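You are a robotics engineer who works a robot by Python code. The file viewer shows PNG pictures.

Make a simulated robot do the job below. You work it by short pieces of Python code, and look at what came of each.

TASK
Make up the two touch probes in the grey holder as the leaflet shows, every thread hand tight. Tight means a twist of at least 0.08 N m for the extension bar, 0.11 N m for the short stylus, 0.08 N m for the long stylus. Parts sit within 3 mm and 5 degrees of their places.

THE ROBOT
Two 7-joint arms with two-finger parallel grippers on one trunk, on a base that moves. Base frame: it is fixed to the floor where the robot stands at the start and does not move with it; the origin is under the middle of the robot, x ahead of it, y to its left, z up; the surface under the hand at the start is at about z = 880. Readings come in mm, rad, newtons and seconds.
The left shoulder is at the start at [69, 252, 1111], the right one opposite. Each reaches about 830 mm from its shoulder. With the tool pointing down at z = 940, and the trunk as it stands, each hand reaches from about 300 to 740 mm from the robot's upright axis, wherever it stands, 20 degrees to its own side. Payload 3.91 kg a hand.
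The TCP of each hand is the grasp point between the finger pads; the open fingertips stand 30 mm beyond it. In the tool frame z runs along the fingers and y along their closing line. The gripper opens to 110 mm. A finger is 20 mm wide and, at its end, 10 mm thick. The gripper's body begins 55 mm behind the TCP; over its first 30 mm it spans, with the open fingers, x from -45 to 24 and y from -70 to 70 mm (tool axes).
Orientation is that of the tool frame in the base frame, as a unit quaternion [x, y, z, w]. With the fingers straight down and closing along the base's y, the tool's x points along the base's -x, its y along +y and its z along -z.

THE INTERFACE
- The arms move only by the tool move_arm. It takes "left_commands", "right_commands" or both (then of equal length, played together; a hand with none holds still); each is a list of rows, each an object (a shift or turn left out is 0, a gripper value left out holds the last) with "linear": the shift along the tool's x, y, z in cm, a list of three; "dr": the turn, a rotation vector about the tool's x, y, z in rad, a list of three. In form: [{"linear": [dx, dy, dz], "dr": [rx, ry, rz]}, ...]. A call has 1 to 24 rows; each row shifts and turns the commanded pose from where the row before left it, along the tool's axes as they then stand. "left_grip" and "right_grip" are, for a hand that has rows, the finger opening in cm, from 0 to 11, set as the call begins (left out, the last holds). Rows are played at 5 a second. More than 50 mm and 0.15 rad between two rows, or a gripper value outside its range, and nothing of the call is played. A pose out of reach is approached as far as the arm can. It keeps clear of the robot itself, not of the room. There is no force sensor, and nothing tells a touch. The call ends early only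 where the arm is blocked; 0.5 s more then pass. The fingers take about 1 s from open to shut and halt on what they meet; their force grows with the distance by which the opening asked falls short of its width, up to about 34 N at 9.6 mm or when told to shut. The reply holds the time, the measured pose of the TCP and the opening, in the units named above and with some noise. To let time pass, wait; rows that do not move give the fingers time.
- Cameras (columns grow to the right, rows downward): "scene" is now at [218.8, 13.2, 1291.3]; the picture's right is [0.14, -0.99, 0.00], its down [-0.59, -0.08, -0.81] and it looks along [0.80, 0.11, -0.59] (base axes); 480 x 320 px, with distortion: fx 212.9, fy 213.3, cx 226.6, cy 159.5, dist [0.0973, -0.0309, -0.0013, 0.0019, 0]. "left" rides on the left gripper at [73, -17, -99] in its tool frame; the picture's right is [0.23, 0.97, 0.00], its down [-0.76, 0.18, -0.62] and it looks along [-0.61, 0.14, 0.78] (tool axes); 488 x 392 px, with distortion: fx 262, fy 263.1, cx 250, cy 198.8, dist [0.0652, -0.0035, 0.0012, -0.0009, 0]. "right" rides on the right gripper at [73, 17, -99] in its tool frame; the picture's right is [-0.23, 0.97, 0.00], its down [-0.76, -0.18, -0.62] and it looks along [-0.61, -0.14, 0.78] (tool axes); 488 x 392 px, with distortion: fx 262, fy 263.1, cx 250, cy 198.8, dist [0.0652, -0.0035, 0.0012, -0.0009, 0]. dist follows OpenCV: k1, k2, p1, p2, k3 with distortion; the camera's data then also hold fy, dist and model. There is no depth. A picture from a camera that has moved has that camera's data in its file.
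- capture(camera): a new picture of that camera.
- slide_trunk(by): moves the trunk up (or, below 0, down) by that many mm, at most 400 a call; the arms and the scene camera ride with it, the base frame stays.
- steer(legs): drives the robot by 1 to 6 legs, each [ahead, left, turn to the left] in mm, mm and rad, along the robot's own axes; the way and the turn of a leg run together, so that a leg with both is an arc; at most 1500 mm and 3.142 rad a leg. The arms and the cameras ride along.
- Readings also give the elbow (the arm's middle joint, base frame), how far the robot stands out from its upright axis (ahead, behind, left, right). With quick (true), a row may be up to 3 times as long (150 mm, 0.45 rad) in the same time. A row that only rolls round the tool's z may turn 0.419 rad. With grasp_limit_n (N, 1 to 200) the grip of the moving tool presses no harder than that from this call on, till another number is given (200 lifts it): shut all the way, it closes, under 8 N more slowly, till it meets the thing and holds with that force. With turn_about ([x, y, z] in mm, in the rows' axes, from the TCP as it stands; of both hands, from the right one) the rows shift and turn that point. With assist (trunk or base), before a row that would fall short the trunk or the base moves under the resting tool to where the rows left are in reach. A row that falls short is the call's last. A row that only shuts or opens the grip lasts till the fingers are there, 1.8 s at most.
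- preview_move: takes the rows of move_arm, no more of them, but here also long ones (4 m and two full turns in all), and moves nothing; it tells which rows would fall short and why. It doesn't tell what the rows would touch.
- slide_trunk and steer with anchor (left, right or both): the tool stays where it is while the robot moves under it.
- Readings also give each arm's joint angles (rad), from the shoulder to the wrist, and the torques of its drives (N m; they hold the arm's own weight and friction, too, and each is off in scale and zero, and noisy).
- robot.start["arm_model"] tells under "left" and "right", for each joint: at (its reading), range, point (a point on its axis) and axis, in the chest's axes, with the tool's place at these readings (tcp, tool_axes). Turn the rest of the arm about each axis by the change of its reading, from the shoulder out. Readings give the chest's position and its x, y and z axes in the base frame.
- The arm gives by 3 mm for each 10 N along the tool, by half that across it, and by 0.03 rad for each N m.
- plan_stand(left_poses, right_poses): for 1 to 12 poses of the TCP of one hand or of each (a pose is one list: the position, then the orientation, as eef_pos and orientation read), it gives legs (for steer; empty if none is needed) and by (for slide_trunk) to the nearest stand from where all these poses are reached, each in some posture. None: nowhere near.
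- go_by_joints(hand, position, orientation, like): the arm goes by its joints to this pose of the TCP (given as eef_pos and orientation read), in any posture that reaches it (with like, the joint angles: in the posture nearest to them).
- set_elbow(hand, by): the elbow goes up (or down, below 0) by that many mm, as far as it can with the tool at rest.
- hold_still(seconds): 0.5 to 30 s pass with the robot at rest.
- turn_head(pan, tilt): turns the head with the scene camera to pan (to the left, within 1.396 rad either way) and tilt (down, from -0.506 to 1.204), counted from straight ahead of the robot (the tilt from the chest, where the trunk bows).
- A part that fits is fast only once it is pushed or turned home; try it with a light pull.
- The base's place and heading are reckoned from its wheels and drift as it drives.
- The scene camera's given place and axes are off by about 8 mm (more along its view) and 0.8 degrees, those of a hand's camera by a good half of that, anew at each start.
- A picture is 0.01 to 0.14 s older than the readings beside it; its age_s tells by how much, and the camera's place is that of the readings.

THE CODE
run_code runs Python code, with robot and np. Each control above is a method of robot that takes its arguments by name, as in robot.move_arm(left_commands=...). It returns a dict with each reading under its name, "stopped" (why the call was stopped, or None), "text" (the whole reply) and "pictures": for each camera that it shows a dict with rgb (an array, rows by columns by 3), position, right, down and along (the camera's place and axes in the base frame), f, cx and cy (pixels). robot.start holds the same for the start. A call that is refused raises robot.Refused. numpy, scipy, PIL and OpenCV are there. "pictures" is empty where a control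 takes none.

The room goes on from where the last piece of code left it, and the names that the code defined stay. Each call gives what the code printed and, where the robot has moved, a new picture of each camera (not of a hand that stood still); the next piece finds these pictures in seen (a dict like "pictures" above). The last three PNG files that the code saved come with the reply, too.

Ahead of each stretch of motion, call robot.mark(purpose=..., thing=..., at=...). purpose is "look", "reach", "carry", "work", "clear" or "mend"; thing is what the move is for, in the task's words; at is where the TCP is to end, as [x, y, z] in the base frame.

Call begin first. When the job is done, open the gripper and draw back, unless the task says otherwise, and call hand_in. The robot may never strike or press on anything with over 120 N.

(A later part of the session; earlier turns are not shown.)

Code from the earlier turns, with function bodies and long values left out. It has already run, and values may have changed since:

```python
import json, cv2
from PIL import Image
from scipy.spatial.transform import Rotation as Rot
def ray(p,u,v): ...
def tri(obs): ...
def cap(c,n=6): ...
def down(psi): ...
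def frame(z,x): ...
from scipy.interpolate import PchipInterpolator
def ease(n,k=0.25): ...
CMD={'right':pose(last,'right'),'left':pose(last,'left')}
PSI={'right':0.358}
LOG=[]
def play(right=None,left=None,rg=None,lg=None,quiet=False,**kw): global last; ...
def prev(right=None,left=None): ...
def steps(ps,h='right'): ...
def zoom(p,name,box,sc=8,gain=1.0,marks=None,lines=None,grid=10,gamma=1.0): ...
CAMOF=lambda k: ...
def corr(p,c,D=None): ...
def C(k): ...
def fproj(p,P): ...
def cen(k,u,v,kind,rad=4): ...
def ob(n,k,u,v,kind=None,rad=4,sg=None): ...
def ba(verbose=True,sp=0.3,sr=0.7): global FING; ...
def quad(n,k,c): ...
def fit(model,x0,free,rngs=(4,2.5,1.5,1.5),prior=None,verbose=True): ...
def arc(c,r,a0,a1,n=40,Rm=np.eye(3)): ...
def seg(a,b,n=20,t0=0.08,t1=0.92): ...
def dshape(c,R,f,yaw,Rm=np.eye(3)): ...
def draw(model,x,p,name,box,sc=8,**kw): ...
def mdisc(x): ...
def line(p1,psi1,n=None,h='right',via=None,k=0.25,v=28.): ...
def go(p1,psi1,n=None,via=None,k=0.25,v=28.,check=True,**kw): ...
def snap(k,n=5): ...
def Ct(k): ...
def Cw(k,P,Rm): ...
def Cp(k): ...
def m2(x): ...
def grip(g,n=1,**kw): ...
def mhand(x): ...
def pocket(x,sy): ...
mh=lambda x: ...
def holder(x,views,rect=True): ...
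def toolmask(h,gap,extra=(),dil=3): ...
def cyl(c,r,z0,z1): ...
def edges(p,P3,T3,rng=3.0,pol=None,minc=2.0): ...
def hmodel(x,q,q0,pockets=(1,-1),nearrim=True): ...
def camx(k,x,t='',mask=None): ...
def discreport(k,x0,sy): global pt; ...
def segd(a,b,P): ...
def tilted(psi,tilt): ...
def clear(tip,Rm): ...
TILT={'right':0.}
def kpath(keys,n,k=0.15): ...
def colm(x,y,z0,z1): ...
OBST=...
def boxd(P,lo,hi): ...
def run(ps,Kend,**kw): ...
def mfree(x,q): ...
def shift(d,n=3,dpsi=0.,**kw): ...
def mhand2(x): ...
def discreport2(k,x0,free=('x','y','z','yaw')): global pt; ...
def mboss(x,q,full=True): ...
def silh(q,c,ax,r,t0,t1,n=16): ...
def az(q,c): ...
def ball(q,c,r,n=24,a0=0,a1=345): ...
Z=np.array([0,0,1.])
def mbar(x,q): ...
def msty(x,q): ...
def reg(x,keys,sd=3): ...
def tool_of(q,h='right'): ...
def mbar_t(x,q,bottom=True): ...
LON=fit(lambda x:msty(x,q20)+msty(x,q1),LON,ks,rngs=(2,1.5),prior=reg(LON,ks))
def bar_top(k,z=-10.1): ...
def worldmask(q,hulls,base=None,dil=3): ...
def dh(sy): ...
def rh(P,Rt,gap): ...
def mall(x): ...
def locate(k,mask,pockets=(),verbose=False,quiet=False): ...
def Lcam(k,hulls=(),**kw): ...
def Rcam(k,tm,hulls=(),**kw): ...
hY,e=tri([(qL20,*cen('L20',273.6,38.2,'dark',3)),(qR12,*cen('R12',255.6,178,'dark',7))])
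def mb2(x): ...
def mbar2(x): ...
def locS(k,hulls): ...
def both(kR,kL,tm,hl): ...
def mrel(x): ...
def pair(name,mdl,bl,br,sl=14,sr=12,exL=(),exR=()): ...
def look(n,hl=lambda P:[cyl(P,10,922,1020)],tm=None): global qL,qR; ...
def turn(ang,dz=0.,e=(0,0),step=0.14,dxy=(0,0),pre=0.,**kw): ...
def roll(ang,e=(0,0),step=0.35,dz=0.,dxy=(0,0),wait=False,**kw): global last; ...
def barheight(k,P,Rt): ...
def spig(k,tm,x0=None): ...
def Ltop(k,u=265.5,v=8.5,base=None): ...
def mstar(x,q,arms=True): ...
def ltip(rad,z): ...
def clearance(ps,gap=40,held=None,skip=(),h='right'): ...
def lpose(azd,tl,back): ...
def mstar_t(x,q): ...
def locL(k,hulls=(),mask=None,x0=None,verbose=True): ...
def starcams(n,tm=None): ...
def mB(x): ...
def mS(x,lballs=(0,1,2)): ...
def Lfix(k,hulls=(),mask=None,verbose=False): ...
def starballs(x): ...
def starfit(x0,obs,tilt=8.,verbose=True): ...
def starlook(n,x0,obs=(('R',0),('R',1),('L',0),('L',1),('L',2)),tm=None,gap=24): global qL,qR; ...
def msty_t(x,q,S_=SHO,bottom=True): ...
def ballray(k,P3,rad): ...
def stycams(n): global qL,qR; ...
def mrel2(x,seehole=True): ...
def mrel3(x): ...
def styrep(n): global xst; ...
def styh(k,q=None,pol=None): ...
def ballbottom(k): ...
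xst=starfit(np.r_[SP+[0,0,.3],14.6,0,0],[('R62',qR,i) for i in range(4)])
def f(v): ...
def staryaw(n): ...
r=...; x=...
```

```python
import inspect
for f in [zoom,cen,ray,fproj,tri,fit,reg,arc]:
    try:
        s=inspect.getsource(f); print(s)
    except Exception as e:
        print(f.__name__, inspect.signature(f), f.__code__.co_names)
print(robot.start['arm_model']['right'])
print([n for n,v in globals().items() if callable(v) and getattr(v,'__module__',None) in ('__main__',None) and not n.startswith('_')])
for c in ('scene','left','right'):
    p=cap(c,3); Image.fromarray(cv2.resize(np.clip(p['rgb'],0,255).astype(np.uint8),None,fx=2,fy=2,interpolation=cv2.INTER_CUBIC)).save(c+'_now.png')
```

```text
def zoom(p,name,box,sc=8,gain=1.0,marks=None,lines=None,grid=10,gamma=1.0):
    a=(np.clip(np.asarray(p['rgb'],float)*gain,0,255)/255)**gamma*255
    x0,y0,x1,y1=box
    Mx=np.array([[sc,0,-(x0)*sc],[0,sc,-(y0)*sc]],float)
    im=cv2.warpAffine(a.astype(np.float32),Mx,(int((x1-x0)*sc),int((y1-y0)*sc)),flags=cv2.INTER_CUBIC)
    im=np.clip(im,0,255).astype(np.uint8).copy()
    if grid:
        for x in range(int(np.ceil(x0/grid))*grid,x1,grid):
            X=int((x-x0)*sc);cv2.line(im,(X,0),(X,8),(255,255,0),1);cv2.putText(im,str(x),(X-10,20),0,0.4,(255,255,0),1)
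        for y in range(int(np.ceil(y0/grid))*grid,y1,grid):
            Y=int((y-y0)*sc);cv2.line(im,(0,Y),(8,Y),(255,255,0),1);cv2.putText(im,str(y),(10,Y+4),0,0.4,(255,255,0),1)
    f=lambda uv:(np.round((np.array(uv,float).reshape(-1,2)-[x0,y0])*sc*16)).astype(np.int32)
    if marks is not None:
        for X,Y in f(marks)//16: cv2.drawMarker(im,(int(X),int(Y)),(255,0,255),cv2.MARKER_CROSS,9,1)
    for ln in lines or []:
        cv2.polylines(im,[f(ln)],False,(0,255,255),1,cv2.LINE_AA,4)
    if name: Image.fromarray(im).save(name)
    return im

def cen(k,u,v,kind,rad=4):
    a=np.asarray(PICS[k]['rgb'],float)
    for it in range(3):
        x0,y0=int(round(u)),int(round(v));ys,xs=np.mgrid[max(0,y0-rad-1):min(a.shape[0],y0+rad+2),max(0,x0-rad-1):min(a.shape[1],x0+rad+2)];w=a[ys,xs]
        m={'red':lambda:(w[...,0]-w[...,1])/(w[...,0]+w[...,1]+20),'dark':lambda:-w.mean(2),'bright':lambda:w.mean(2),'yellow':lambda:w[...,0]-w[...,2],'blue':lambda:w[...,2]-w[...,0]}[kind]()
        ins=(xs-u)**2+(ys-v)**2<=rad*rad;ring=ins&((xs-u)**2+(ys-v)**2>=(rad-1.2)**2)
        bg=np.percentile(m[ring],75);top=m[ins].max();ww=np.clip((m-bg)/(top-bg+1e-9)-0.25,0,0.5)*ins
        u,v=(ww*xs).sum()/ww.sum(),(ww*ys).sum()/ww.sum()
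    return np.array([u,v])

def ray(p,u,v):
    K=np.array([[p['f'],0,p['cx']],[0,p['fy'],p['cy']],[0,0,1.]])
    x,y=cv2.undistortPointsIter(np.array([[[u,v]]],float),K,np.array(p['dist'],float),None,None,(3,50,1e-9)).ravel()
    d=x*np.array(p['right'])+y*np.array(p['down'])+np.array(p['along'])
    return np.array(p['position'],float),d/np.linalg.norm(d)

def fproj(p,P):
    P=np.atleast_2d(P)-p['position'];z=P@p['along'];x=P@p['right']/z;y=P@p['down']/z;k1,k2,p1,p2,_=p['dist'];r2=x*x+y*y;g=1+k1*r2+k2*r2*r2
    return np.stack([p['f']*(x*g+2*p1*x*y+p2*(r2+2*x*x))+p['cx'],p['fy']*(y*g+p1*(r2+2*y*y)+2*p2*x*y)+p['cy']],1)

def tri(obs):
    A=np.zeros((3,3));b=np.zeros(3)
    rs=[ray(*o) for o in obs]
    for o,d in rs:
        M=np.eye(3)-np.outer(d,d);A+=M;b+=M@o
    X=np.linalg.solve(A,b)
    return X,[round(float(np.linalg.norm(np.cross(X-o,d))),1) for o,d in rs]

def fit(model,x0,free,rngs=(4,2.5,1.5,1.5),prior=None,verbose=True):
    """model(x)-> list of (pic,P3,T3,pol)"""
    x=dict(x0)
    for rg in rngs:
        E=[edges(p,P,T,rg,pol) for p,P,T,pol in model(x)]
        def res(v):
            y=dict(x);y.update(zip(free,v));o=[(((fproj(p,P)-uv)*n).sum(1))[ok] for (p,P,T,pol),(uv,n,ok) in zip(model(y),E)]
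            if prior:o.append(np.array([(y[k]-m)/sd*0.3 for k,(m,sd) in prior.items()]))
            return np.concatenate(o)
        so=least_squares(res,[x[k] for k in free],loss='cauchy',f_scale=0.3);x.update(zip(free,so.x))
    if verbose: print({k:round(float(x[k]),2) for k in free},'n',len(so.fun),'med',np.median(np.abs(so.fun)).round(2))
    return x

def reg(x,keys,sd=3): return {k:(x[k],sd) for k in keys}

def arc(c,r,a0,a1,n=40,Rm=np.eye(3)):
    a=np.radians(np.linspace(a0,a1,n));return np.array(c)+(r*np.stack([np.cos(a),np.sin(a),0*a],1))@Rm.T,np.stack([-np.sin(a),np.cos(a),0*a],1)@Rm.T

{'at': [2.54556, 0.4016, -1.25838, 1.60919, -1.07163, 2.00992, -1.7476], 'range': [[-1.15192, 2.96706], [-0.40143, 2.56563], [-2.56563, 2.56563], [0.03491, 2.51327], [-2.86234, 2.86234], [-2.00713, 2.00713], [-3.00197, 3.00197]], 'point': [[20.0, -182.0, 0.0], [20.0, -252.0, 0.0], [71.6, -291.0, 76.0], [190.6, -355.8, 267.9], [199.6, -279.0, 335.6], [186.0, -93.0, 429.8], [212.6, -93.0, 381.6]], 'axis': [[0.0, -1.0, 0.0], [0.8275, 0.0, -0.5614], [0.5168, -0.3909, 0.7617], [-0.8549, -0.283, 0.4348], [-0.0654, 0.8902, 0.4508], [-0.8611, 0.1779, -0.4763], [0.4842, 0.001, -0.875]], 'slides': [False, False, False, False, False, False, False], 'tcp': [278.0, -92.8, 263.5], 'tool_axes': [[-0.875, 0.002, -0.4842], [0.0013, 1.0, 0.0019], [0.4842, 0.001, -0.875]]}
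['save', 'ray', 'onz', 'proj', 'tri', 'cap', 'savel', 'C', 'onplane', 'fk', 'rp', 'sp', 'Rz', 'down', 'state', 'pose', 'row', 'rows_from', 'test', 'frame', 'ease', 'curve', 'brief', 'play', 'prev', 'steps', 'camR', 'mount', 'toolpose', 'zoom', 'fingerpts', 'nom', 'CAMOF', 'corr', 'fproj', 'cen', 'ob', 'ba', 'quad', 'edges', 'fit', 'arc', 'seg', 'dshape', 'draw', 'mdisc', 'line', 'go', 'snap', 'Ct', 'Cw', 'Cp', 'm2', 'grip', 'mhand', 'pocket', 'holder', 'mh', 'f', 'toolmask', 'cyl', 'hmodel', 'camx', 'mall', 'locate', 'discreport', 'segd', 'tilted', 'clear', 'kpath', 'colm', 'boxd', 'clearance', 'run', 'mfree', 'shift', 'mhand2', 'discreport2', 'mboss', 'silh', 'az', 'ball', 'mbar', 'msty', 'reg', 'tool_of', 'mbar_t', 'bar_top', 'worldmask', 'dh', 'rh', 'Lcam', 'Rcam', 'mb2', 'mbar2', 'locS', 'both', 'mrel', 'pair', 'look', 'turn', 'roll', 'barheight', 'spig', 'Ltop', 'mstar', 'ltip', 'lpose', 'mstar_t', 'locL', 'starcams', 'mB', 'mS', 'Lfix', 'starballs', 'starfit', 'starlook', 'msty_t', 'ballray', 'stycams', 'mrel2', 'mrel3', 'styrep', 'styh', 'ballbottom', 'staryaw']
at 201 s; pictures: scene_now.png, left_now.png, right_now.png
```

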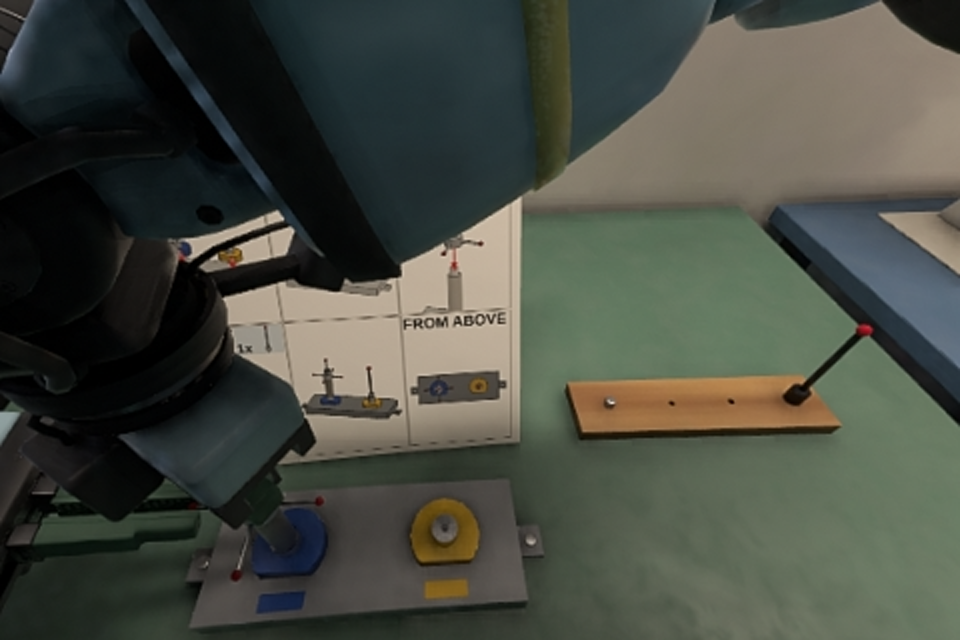

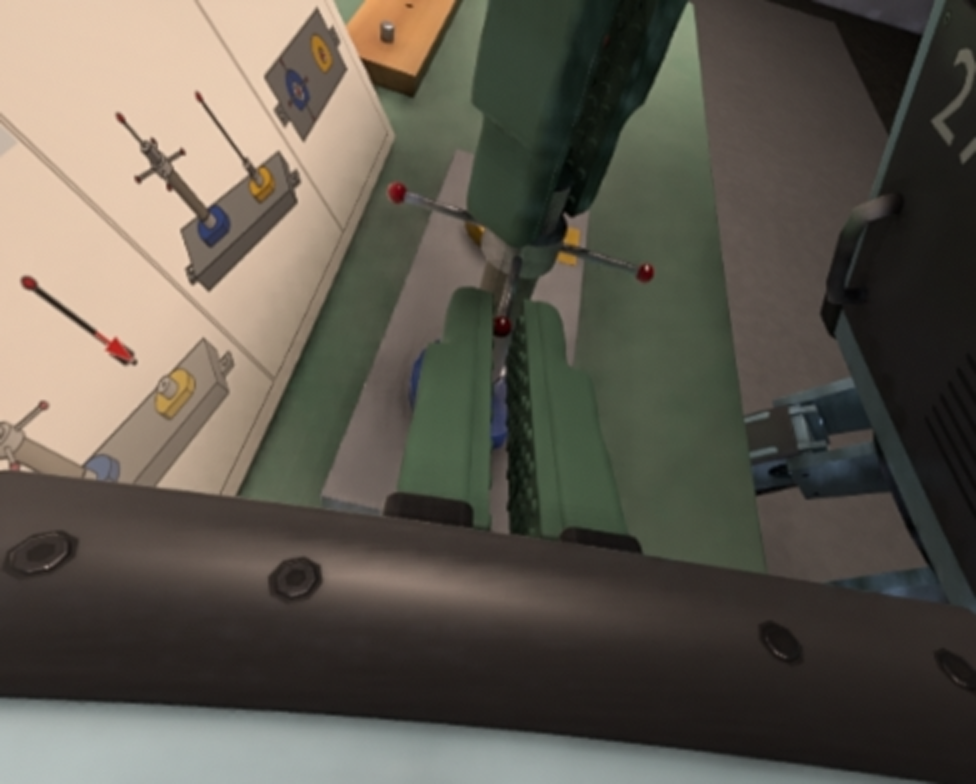

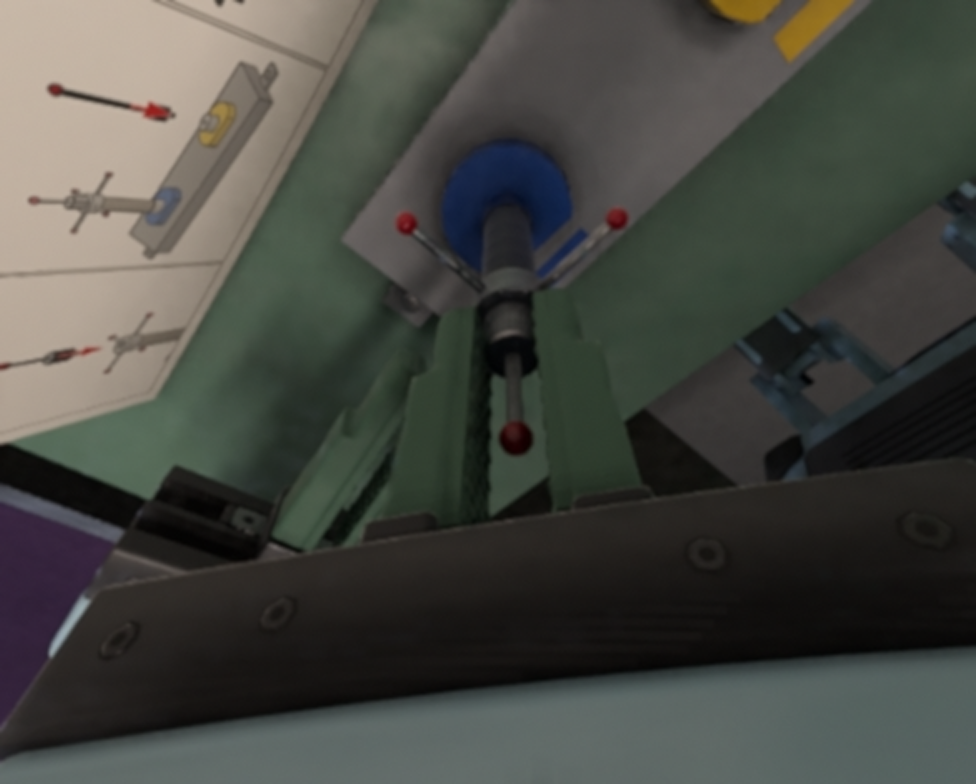

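```python
robot.mark(purpose='clear',thing='short stylus',at=[float(v) for v in CMD['right'][0]])
grip(30,grasp_limit_n=200)
x=staryaw(85)
snap('R85')
print(xst)
```

```text
t=201.4 stopped=None
 right p=[ 465.1  274.8 1028.5] err=[1.  1.5 0.5] rerr(mrad)=[-3.58  2.68 10.68] gap=30.3 q=[2.686, -0.051, -1.77, 1.761, -0.986, 1.272, 2.363] tau=[13.27, 6.21, 5.53, -3.34, 0.22, -0.05, -0.15] elbow=[570.0, -4.4, 1295.0]
 chest=[224.8, 84.8, 1119.9] ["right joints allow a turn about the tool's z of: [0.698, -5.585]"]
L85 balls [196.69  96.94 251.21 162.27 321.41 133.72] tip [295.   17.8] yaw 14.74
R85 tool from cam [ 465.1   274.27 1027.94] err [ 1.    0.97 -0.06] [-1.39  3.1  10.24]
[465.82 273.41 993.33  14.37   0.73  -3.2 ]
at 201 s; pictures: scene, right
```

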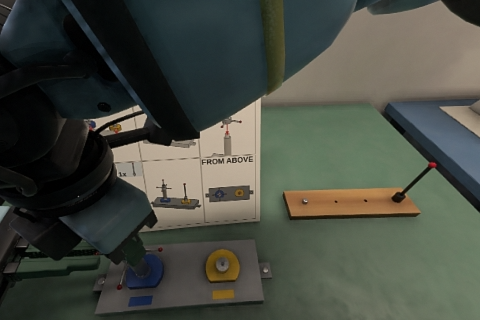

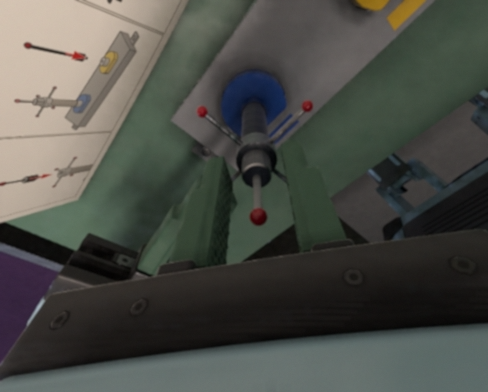

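```python
OBST['asm']=np.vstack([OBST['asm']]+[arc([465.5,273.4,z],7.6,0,330,12)[0] for z in(997,1003,1010)]+[arc([465.5,273.4,z],3.6,0,300,6)[0] for z in(1020,1030,1040,1046)])
TH=0.38;HG=6.0;G=np.array([0,0,30.])
def hub(base,psi,th=TH,hg=HG,g=None):
    Rm=tilted(psi,th);g=G if g is None else g
    return np.array(base,float)+[0,0,hg]-Rm@g,Rm
print('hY',hY)
for psi in np.arange(1.1,-3.9,-0.2):
    ps=[hub(hY,psi)]
    print(round(psi,1),clearance(ps,gap=30,skip=('Y','long')))
up=[(CMD['right'][0]+[0,0,70],CMD['right'][1])]
for p0,p1 in((0.6,-3.3),):
    ps=up+[(hub(hY,-2.0)[0]+[0,0,140],down(-2.0)),(hub(hY,-0.6)[0]+[0,0,140],down(-0.6)),hub(hY+[0,0,120],p0)]+[hub(hY,a) for a in np.linspace(p0,p1,17)]
    print(prev(ps))
```

```text
hY [495.16 156.88 921.83]
1.1 {'leaf': (36, 'body', 0), 'asm': (1, 'body', 0), 'forearm': 153}
0.9 {'leaf': (37, 'body', 0), 'asm': (8, 'body', 0), 'forearm': 147}
0.7 {'leaf': (41, 'body', 0), 'asm': (16, 'body', 0), 'forearm': 141}
0.5 {'leaf': (49, 'body', 0), 'asm': (23, 'body', 0), 'forearm': 137}
0.3 {'leaf': (60, 'body', 0), 'asm': (29, 'body', 0), 'forearm': 134}
0.1 {'leaf': (50, 'body', 0), 'asm': (35, 'body', 0), 'forearm': 133}
-0.1 {'leaf': (42, 'body', 0), 'asm': (43, 'body', 0), 'forearm': 135}
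-0.3 {'leaf': (37, 'body', 0), 'asm': (54, 'body', 0), 'forearm': 139}
-0.5 {'leaf': (36, 'body', 0), 'asm': (49, 'cam', 0), 'forearm': 146}
-0.7 {'leaf': (38, 'body', 0), 'asm': (49, 'cam', 0), 'forearm': 155}
-0.9 {'leaf': (44, 'body', 0), 'asm': (55, 'cam', 0), 'forearm': 167}
-1.1 {'leaf': (53, 'body', 0), 'asm': (58, 'cam', 0), 'forearm': 181}
-1.3 {'leaf': (64, 'fing', 0), 'asm': (58, 'cam', 0), 'forearm': 195}
-1.5 {'leaf': (66, 'fing', 0), 'asm': (60, 'cam', 0), 'forearm': 209}
-1.7 {'leaf': (66, 'fing', 0), 'asm': (67, 'cam', 0), 'forearm': 221}
-1.9 {'leaf': (68, 'fing', 0), 'asm': (76, 'fing', 0), 'forearm': 230}
-2.1 {'leaf': (70, 'fing', 0), 'asm': (68, 'body', 0), 'forearm': 235}
-2.3 {'leaf': (73, 'fing', 0), 'asm': (57, 'body', 0), 'forearm': 235}
-2.5 {'leaf': (78, 'fing', 0), 'asm': (46, 'body', 0), 'forearm': 233}
-2.7 {'leaf': (82, 'fing', 0), 'asm': (36, 'body', 0), 'forearm': 227}
-2.9 {'leaf': (85, 'fing', 0), 'asm': (30, 'body', 0), 'forearm': 221}
-3.1 {'leaf': (80, 'fing', 0), 'asm': (24, 'body', 0), 'forearm': 215}
-3.3 {'leaf': (75, 'fing', 0), 'asm': (17, 'body', 0), 'forearm': 209}
-3.5 {'leaf': (71, 'fing', 0), 'asm': (10, 'body', 0), 'forearm': 203}
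-3.7 {'leaf': (69, 'fing', 0), 'asm': (2, 'body', 0), 'forearm': 198}
every row is in reach
at 201 s; pictures: scene
```

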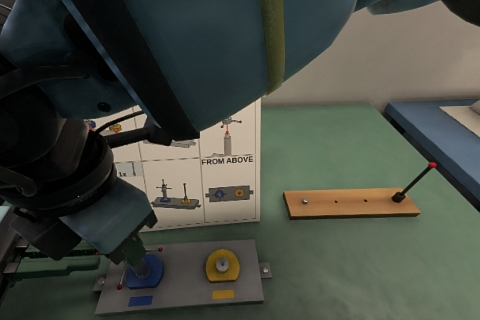

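```python
LB_=np.array([LON['x'],LON['y'],LON['z']]);PR=-1.45
P0=CMD['right'][0].copy();Pp,Rp=hub(LB_+[0,0,118],PR)
keys=[(P0+[0,0,30],-3.5,0.),(P0+[0,-3,66],-3.38,0.02),(P0+[14,-45,80],-3.15,0.06),((600,-20,1095),-2.0,0.29),(Pp+[-10,14,16],PR-0.06,TH-0.01),(Pp,PR,TH)]
ps,Ke=kpath(keys,24,0.12)
print(steps(ps),clearance(ps[3:],gap=34),[tuple(np.round(p[0])) for p in ps])
Pl,Rl=CMD['left'];Ls=Pl-72*Rl[:,2];Le=Pl-95*Rl[:,2]+np.array([-45,-12,0])
cs=PchipInterpolator([0,0.35,1],np.array([Pl,Pl-36*Rl[:,2],Le]))
lp=[(Pl,Rl)]+[(p,Rl) for p in cs(ease(9,0.25))]
print(Le,steps(lp,'left'),prev(ps,lp))
print([clearance([p],gap=34) for p in ps[:6]])
```

```text
(np.float64(30.7), np.float64(0.141)) {'leaf': (121, 'cam', 8), 'long': (21, 'fing', 20), 'Y': (155, 'fing', 6), 'asm': (24, 'fing', 0), 'forearm': 242} [(np.float64(464.0), np.float64(273.0), np.float64(1037.0)), (np.float64(464.0), np.float64(273.0), np.float64(1054.0)), (np.float64(464.0), np.float64(272.0), np.float64(1080.0)), (np.float64(465.0), np.float64(265.0), np.float64(1099.0)), (np.float64(475.0), np.float64(237.0), np.float64(1107.0)), (np.float64(484.0), np.float64(212.0), np.float64(1108.0)), (np.float64(494.0), np.float64(188.0), np.float64(1108.0)), (np.float64(505.0), np.float64(163.0), np.float64(1107.0)), (np.float64(516.0), np.float64(139.0), np.float64(1106.0)), (np.float64(528.0), np.float64(114.0), np.float64(1105.0)), (np.float64(540.0), np.float64(89.0), np.float64(1104.0)), (np.float64(553.0), np.float64(65.0), np.float64(1102.0)), (np.float64(566.0), np.float64(41.0), np.float64(1100.0)), (np.float64(579.0), np.float64(17.0), np.float64(1098.0)), (np.float64(592.0), np.float64(-6.0), np.float64(1096.0)), (np.float64(605.0), np.float64(-29.0), np.float64(1094.0)), (np.float64(620.0), np.float64(-53.0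), np.float64(1091.0)), (np.float64(635.0), np.float64(-76.0), np.float64(1087.0)), (np.float64(651.0), np.float64(-99.0), np.float64(1083.0)), (np.float64(666.0), np.float64(-121.0), np.float64(1076.0)), (np.float64(681.0), np.float64(-142.0), np.float64(1069.0)), (np.float64(692.0), np.float64(-159.0), np.float64(1061.0)), (np.float64(700.0), np.float64(-169.0), np.float64(1051.0)), (np.float64(703.0), np.float64(-174.0), np.float64(1044.0))]
[ 370.1   407.18 1023.07] (np.float64(18.1), np.float64(0.0)) every row is in reach
[{'leaf': (103, 'fing', 0), 'long': (401, 'cam', 0), 'Y': (123, 'fing', 0), 'asm': (9, 'fing', 0), 'forearm': 214}, {'leaf': (111, 'fing', 0), 'long': (407, 'cam', 0), 'Y': (135, 'fing', 0), 'asm': (13, 'fing', 0), 'forearm': 221}, {'leaf': (124, 'cam', 0), 'long': (418, 'cam', 0), 'Y': (155, 'fing', 0), 'asm': (13, 'fing', 0), 'forearm': 232}, {'leaf': (130, 'cam', 0), 'long': (427, 'cam', 0), 'Y': (168, 'fing', 0), 'asm': (24, 'fing', 0), 'forearm': 242}, {'leaf': (130, 'cam', 0), 'long': (414, 'cam', 0), 'Y': (165, 'fing', 0), 'asm': (31, 'fing', 0), 'forearm': 252}, {'leaf': (128, 'cam', 0), 'long': (392, 'body', 0), 'Y': (159, 'fing', 0), 'asm': (40, 'fing', 0), 'forearm': 258}]
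at 201 s; pictures: scene
```

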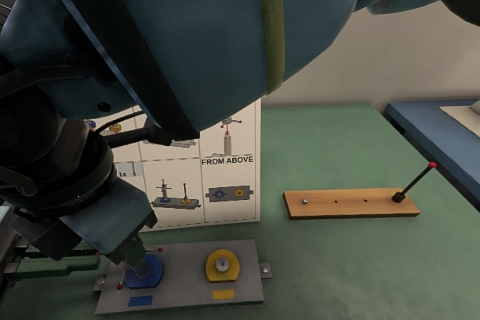

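```python
robot.mark(purpose='reach',thing='long stylus',at=[float(v) for v in hub(LB_,PR)[0]])
r=play(ps,lp,rg=34,lg=30);PSI['right']=Ke[3];TILT['right']=Ke[4]
qR=snap('R86');qL=snap('L86');qS=snap('S86')
zoom(qR,'r.png',(130,60,370,300),4,gamma=0.7,lines=[fproj(qR,P) for q,P,T,_ in msty(LON,qR)])
zoom(qL,'l.png',(130,0,370,240),4,gamma=0.8)
zoom(qS,'s.png',(90,150,290,320),5,gamma=0.8)
```

```text
t=206.7 stopped=None
 right p=[ 707.4 -171.5 1044.2] err=[ 3.91  2.55 -0.09] rerr(mrad)=[-3.88  0.99  7.64] gap=34.4 q=[2.128, 1.487, -1.278, 1.929, -1.152, 1.639, -0.82] tau=[8.25, -0.38, 6.69, -0.44, 0.41, -0.31, -0.06] elbow=[496.4, -433.5, 1117.9]
 left p=[ 370.2  406.3 1023.5] err=[ 0.1  -0.88  0.43] rerr(mrad)=[-3.14  4.08 -2.73] gap=30.3 q=[2.08, 1.765, -1.689, 2.372, 2.752, -0.976, 1.681] tau=[2.8, 0.15, 8.07, 2.24, 0.78, 0.0, 0.14] elbow=[5.6, 625.0, 1104.8]
 chest=[224.8, 84.8, 1119.6] ["left joints allow a turn about the tool's z of: [4.887, -1.396]", "right joints allow a turn about the tool's z of: [3.84, -2.094]"]
R86 tool from cam [ 708.94 -170.95 1042.19] err [ 5.44  3.1  -2.1 ] [ 0.35 -0.26  8.52]
L86 tool from cam [ 370.29  406.9  1022.71] err [ 0.18 -0.28 -0.36] [-4.58  0.57 -3.5 ]
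at 207 s; pictures: scene, right, left, r.png, l.png, s.png
```

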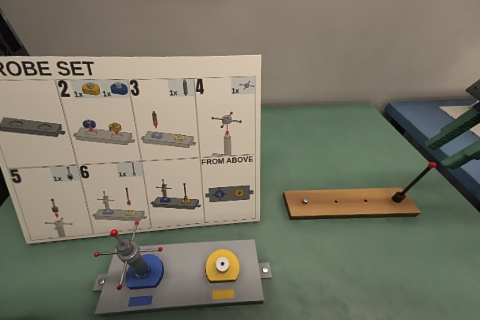

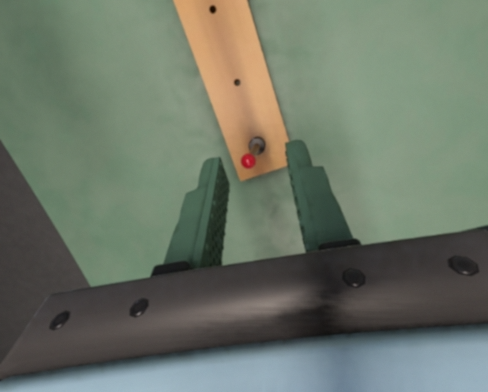

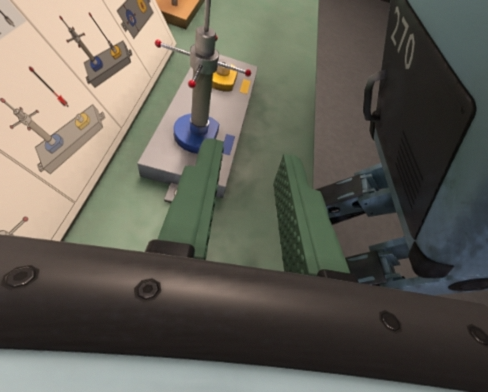

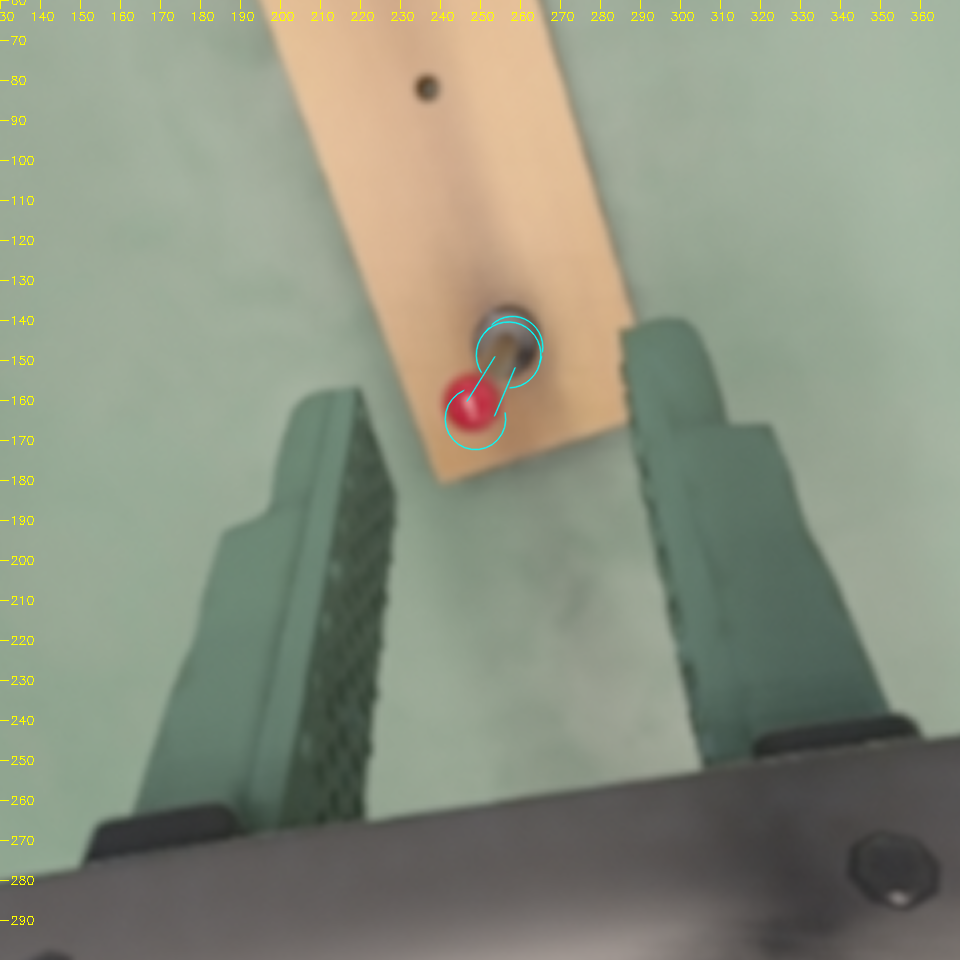

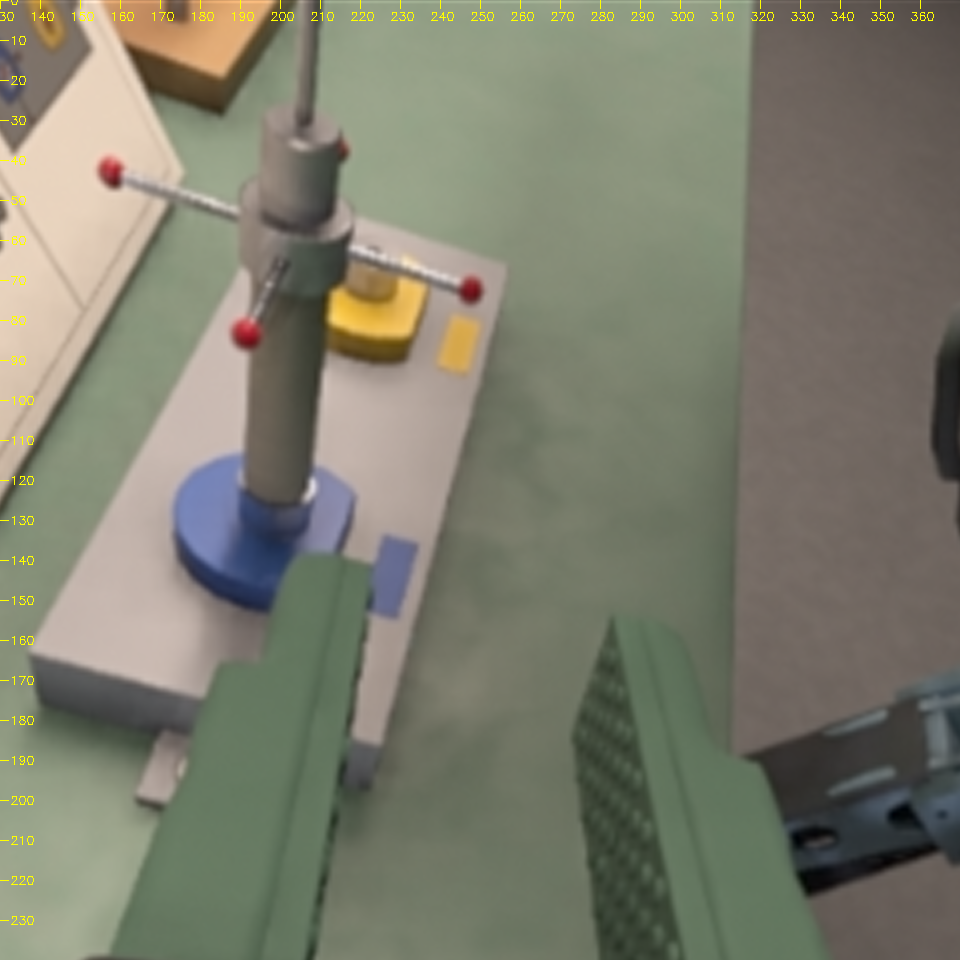

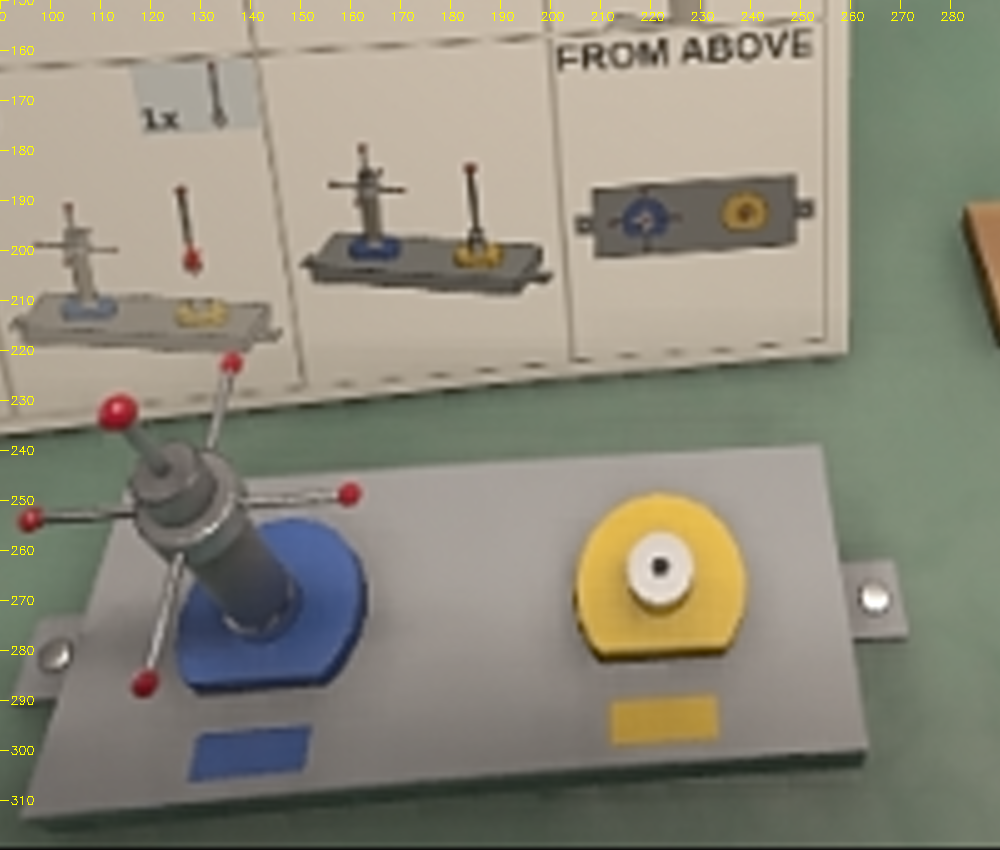

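```python
for r_ in LOG[-14:]:
    pass
PSI['right']+=0.008;CMD['right']=(CMD['right'][0]+[3.6+0.0,1.9,0],tilted(PSI['right'],TH))
P,Rt=tool_of(qR);print('tool from cam',P,P-CMD['right'][0],Rot.from_matrix(Rt@CMD['right'][1].T).as_rotvec()*1000)
q=Cw('R86',*CMD['right'])
ub=cen('R86',248,160.5,'red',11);o,d=ray(q,*ub);print('ball',ub,o+d*((LON['z']+LON['H']-o[2])/d[2]))
x=dict(LON);x['x']+=-4;x['y']+=-0.5
def mtop(x,q):
    c=np.array([x['x'],x['y'],x['z']]);a=az(q,c)
    return [(q,*arc(c,x['r'],a-60,a+60,16),None),(q,*arc(c+Z*x['h'],x['r'],a+80,a+140,10),None),(q,*arc(c+Z*x['h'],x['r'],a-140,a-80,10),None),(q,*ball(q,c+Z*x['H'],x['rb'],24,0,345),None)]
B=o+d*((LON['z']+LON['H']-o[2])/d[2]);x['x'],x['y']=B[:2]
x=fit(lambda x:mtop(x,q),x,['x','y','z'],prior={'z':(LON['z'],1.5)},rngs=(2.5,1.5,1.5));LN=x
zoom(q,'r.png',(225,125,285,185),14,gamma=0.8,lines=[fproj(q,P) for q,P,T,_ in msty(x,q)])
qs=C('S86');us=cen('S86',432.5,165,'red',6);print('scene ball',us,fproj(qs,[LON['x'],LON['y'],LON['z']+LON['H']]),tri([(qs,*us),(qR,*ub)]))
B4=starballs(xst);print(fproj(qs,B4))
```

```text
tool from cam [ 708.94 -170.95 1042.19] [ 1.84  1.2  -2.1 ] [ 0.36 -0.26  0.52]
ball [247.87 160.63] [ 699.75 -161.98  997.52]
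{'x': 700.01, 'y': -161.39, 'z': 894.83} n 61 med 0.27
scene ball [432.33 164.31] [[432.29 164.7 ]] (array([ 701.52, -160.89,  999.2 ]), [0.8, 0.8])
[[137.33 222.51]
 [ 97.94 252.96]
 [120.05 285.32]
 [160.36 248.38]]
at 207 s; pictures: r.png
```

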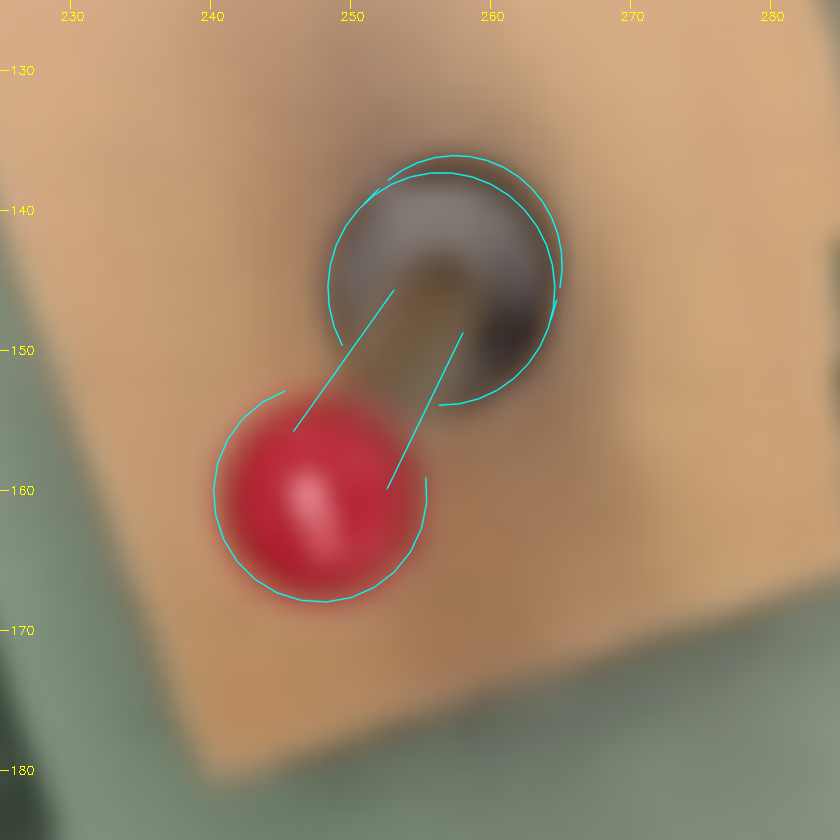

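```python
LB_=np.array([700.0,-161.4,894.2]);PR=PSI['right']
P1,R1=hub(LB_+[0,0,7],PR);P0=CMD['right'][0]
ps,Ke=kpath([(np.r_[P1[:2],P0[2]-35],PR,TH),(P1,PR,TH)],7,0.3)
print(steps(ps),clearance(ps,gap=34,skip=('Y',)))
run(ps,Ke)
qR=snap('R87');snap('S87')
q=Cw('R87',*CMD['right']);x=dict(LN)
zoom(q,'r.png',(130,80,370,320),4,gamma=0.7,lines=[fproj(q,P) for q_,P,T,_ in msty(x,q)])
zoom(C('S87'),'s.png',(370,130,480,230),9,gamma=0.8)
```

```text
(np.float64(20.6), np.float64(0.0)) {'leaf': (224, 'cam', 6), 'long': (0, 'body', 6), 'asm': (402, 'cam', 6), 'forearm': 377}
t=208.5 stopped=None
 right p=[ 702.2 -170.4  935.2] err=[0.77 2.04 0.14] rerr(mrad)=[-2.16 -0.03 -1.94] gap=34.4 q=[1.909, 1.553, -1.393, 2.012, -1.272, 1.344, -0.913] tau=[7.77, 3.68, 7.02, 0.16, 0.49, -0.31, -0.08] elbow=[477.8, -442.9, 1106.6]
 chest=[224.9, 84.8, 1119.6] ["right joints allow a turn about the tool's z of: [3.84, -2.094]"]
R87 tool from cam [ 702.9  -170.42  934.38] err [ 1.47  2.01 -0.68] [-1.92  0.97  0.79]
at 209 s; pictures: scene, right, r.png, s.png
```

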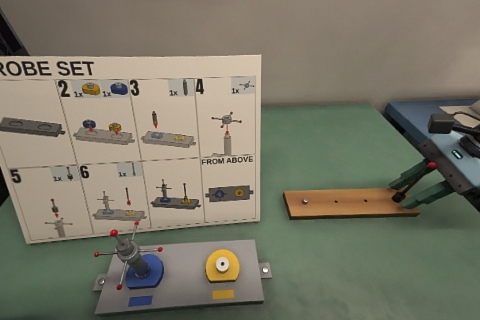

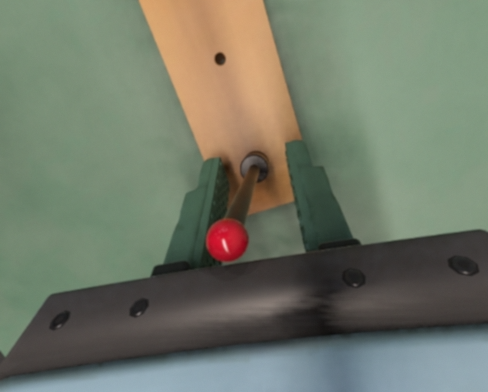

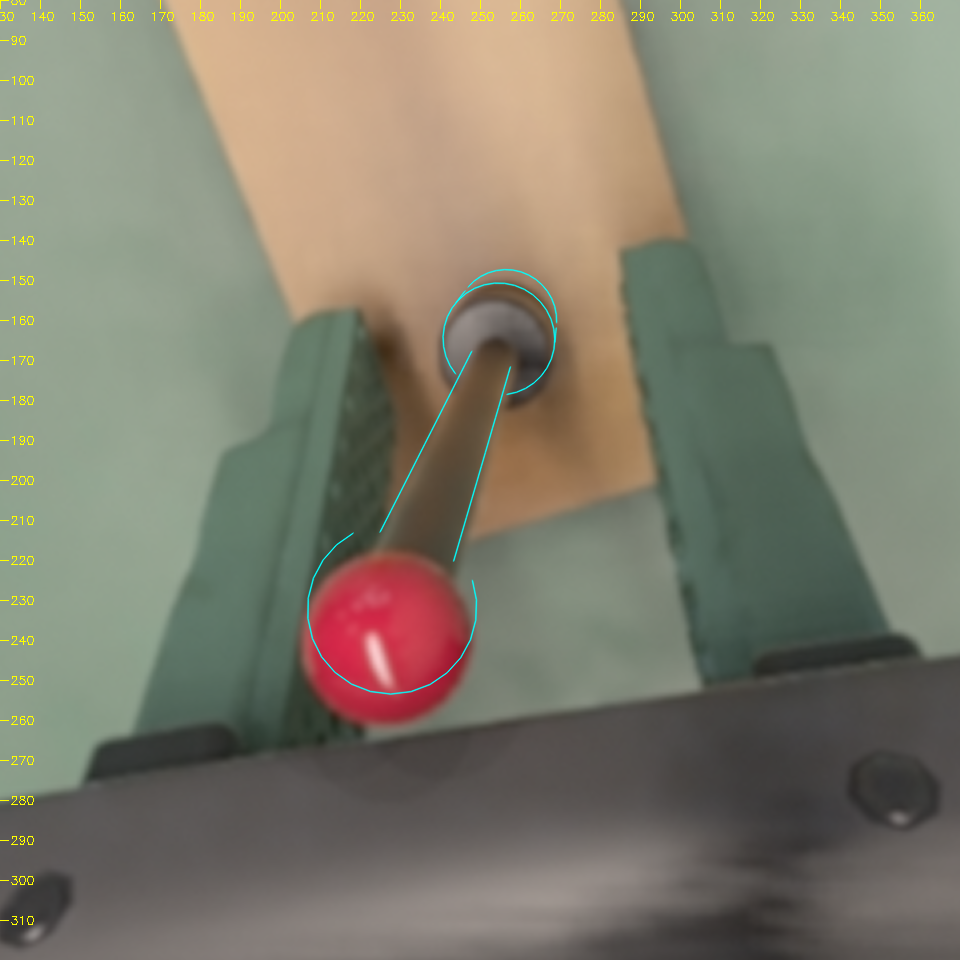

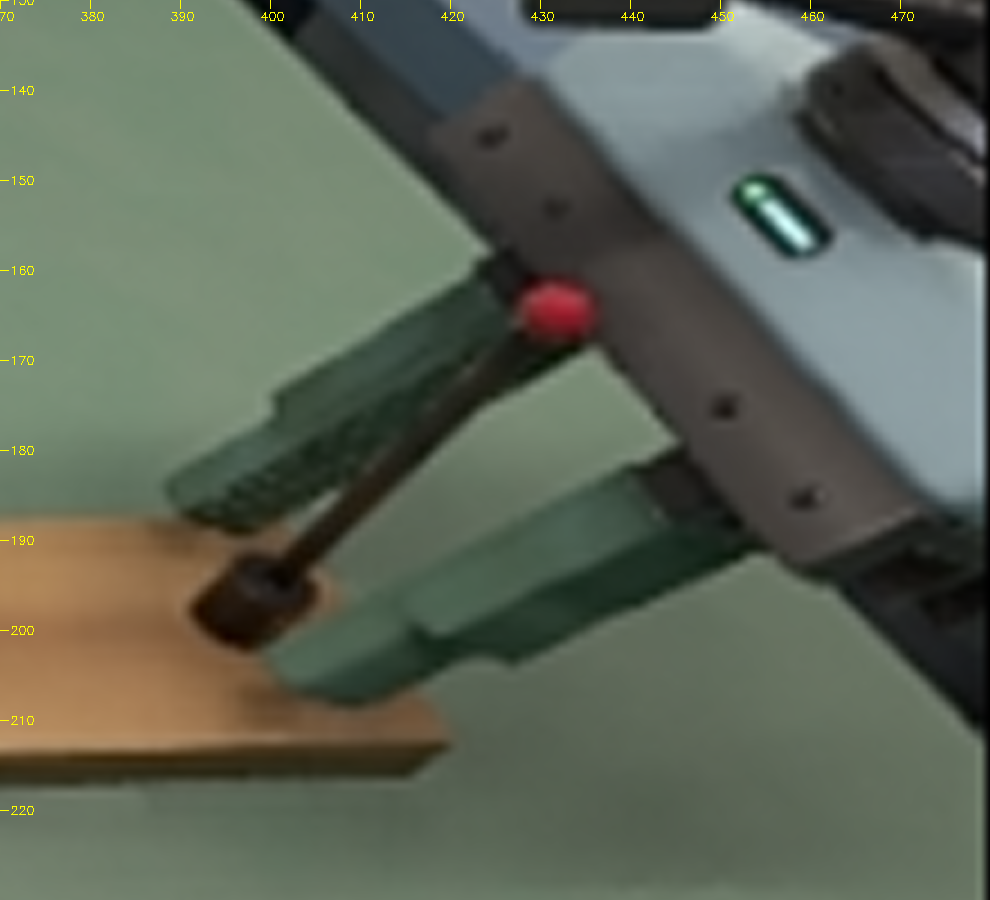

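```python
print('scene ball',cen('S87',432.5,165,'red',6))
def mlong(x,q,S_=LON):
    ax=np.array([x['ax'],x['ay'],1000.]);ax/=np.linalg.norm(ax);c=np.array([x['x'],x['y'],x['z']]);Rm=frame(ax,[1,0,0])
    a=az(q,c);rb=x.get('rb',S_['rb'])
    return [(q,*s_,None) for s_ in silh(q,c,ax,S_['rs'],S_['h']+25,S_['H']-22)]+[(q,*arc(c,S_['r'],a-60,a+60,16),None),(q,*arc(c+ax*S_['h'],S_['r'],a+85,a+140,10),None),(q,*arc(c+ax*S_['h'],S_['r'],a-140,a-85,10),None),(q,*ball(q,c+ax*S_['H'],rb,40,0,351),None)]
x=dict(x=699.6,y=-162.9,z=895.,ax=0.,ay=0.)
x=fit(lambda x:mlong(x,q),x,['x','y','z','ax','ay'],prior={'ax':(0,10),'ay':(0,10)},rngs=(4,2.5,1.5,1.5));LN=x
zoom(q,'r.png',(190,140,290,270),7,gamma=0.7,lines=[fproj(q,P) for q_,P,T,_ in mlong(x,q)])
P,Rm=CMD['right'];c=np.array([x['x'],x['y'],x['z']])
print('base in tool',Rm.T@(c-P),'ball in tool',Rm.T@(c+[0,0,LON['H']]-P))
# triangulation check using the two right pictures, with the poses as read
ub2=cen('R87',227,239.5,'red',27);print(tri([(C('R86'),*ub),(C('R87'),*ub2),(C('S87'),*us)]))
h1=cen('R86',237,82,'dark',5);h2=cen('R87',220,58.5,'dark',8);print('rack hole',tri([(C('R86'),*h1),(C('R87'),*h2)]),tri([(Cw('R86',LOG[-2] and (np.array([707.1,-172.15,1044.29])),tilted(PR,TH)),*h1),(q,*h2)]))
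print(hub(c,PR)[0]-P)
```

```text
scene ball [432.06 164.34]
{'x': 699.99, 'y': -163.37, 'z': 895.61, 'ax': -2.8, 'ay': 5.07} n 100 med 0.26
base in tool [-6.12 -0.26 40.04] ball in tool [ 32.86  -0.26 -57.55]
(array([ 701.3 , -160.91,  999.47]), [1.0, 0.4, 0.6])
rack hole (array([ 685.95, -102.3 ,  892.08]), [0.8, 0.8]) (array([ 682.54, -101.86,  881.15]), [0.7, 0.7])
[-0.01 -1.97 -5.59]
at 209 s; pictures: r.png
```

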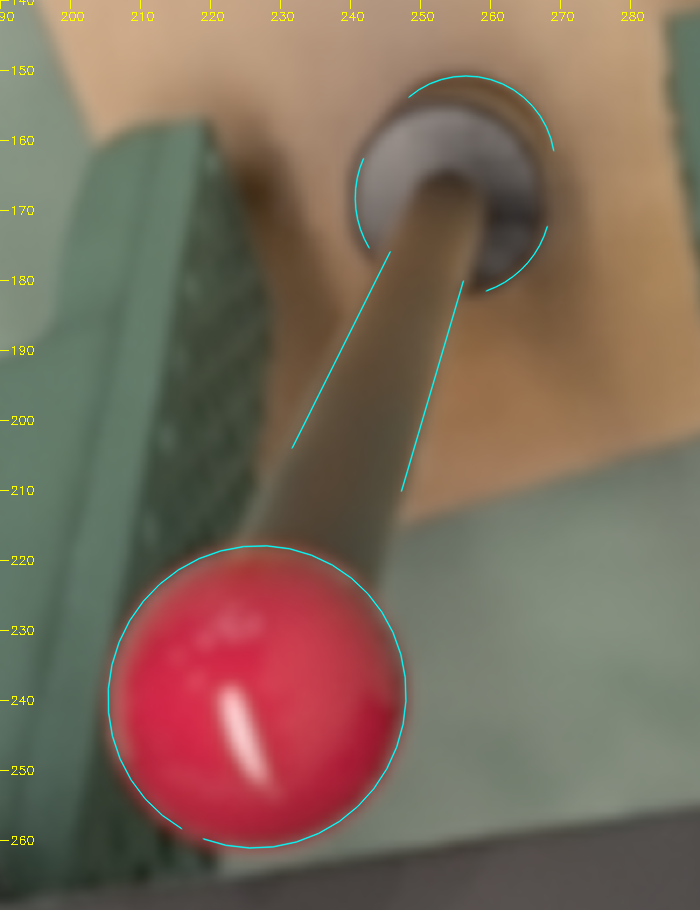

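```python
shift([0,-2.0,-6.9],2)
grip(0,grasp_limit_n=22)
snap('R88');snap('S88')
q=Cw('R88',*CMD['right'])
zoom(q,'r.png',(170,120,330,300),5,gamma=0.7)
zoom(C('S88'),'s.png',(370,130,480,230),9,gamma=0.8)
print('scene ball',cen('S88',432.5,165,'red',6))
```

```text
t=209.2 stopped=None
 right p=[ 701.9 -172.2  927.6] err=[ 0.47  2.24 -0.56] rerr(mrad)=[-3.46 -1.51 -2.19] gap=34.4 q=[1.895, 1.559, -1.401, 2.014, -1.279, 1.325, -0.925] tau=[7.13, 3.82, 6.79, 0.23, 0.39, -0.22, -0.25] elbow=[479.1, -442.6, 1109.6]
 chest=[224.8, 84.8, 1119.6] ["right joints allow a turn about the tool's z of: [3.84, -1.92]"]
t=210.6 stopped=None
 right p=[ 701.9 -172.3  927.6] err=[ 0.47  2.14 -0.56] rerr(mrad)=[-3.46 -1.51 -2.19] gap=14.8 q=[1.895, 1.56, -1.401, 2.014, -1.279, 1.323, -0.925] tau=[7.58, 3.59, 6.87, 0.13, 0.56, -0.25, -0.16] elbow=[478.2, -443.9, 1109.2]
 chest=[224.9, 84.8, 1119.6] ["right joints allow a turn about the tool's z of: [3.84, -1.92]"]
R88 tool from cam [ 703.3  -173.15  926.24] err [ 1.87  1.29 -1.92] [-1.56 -1.36 -1.55]
scene ball [432.55 164.33]
at 211 s; pictures: scene, right, r.png, s.png
```

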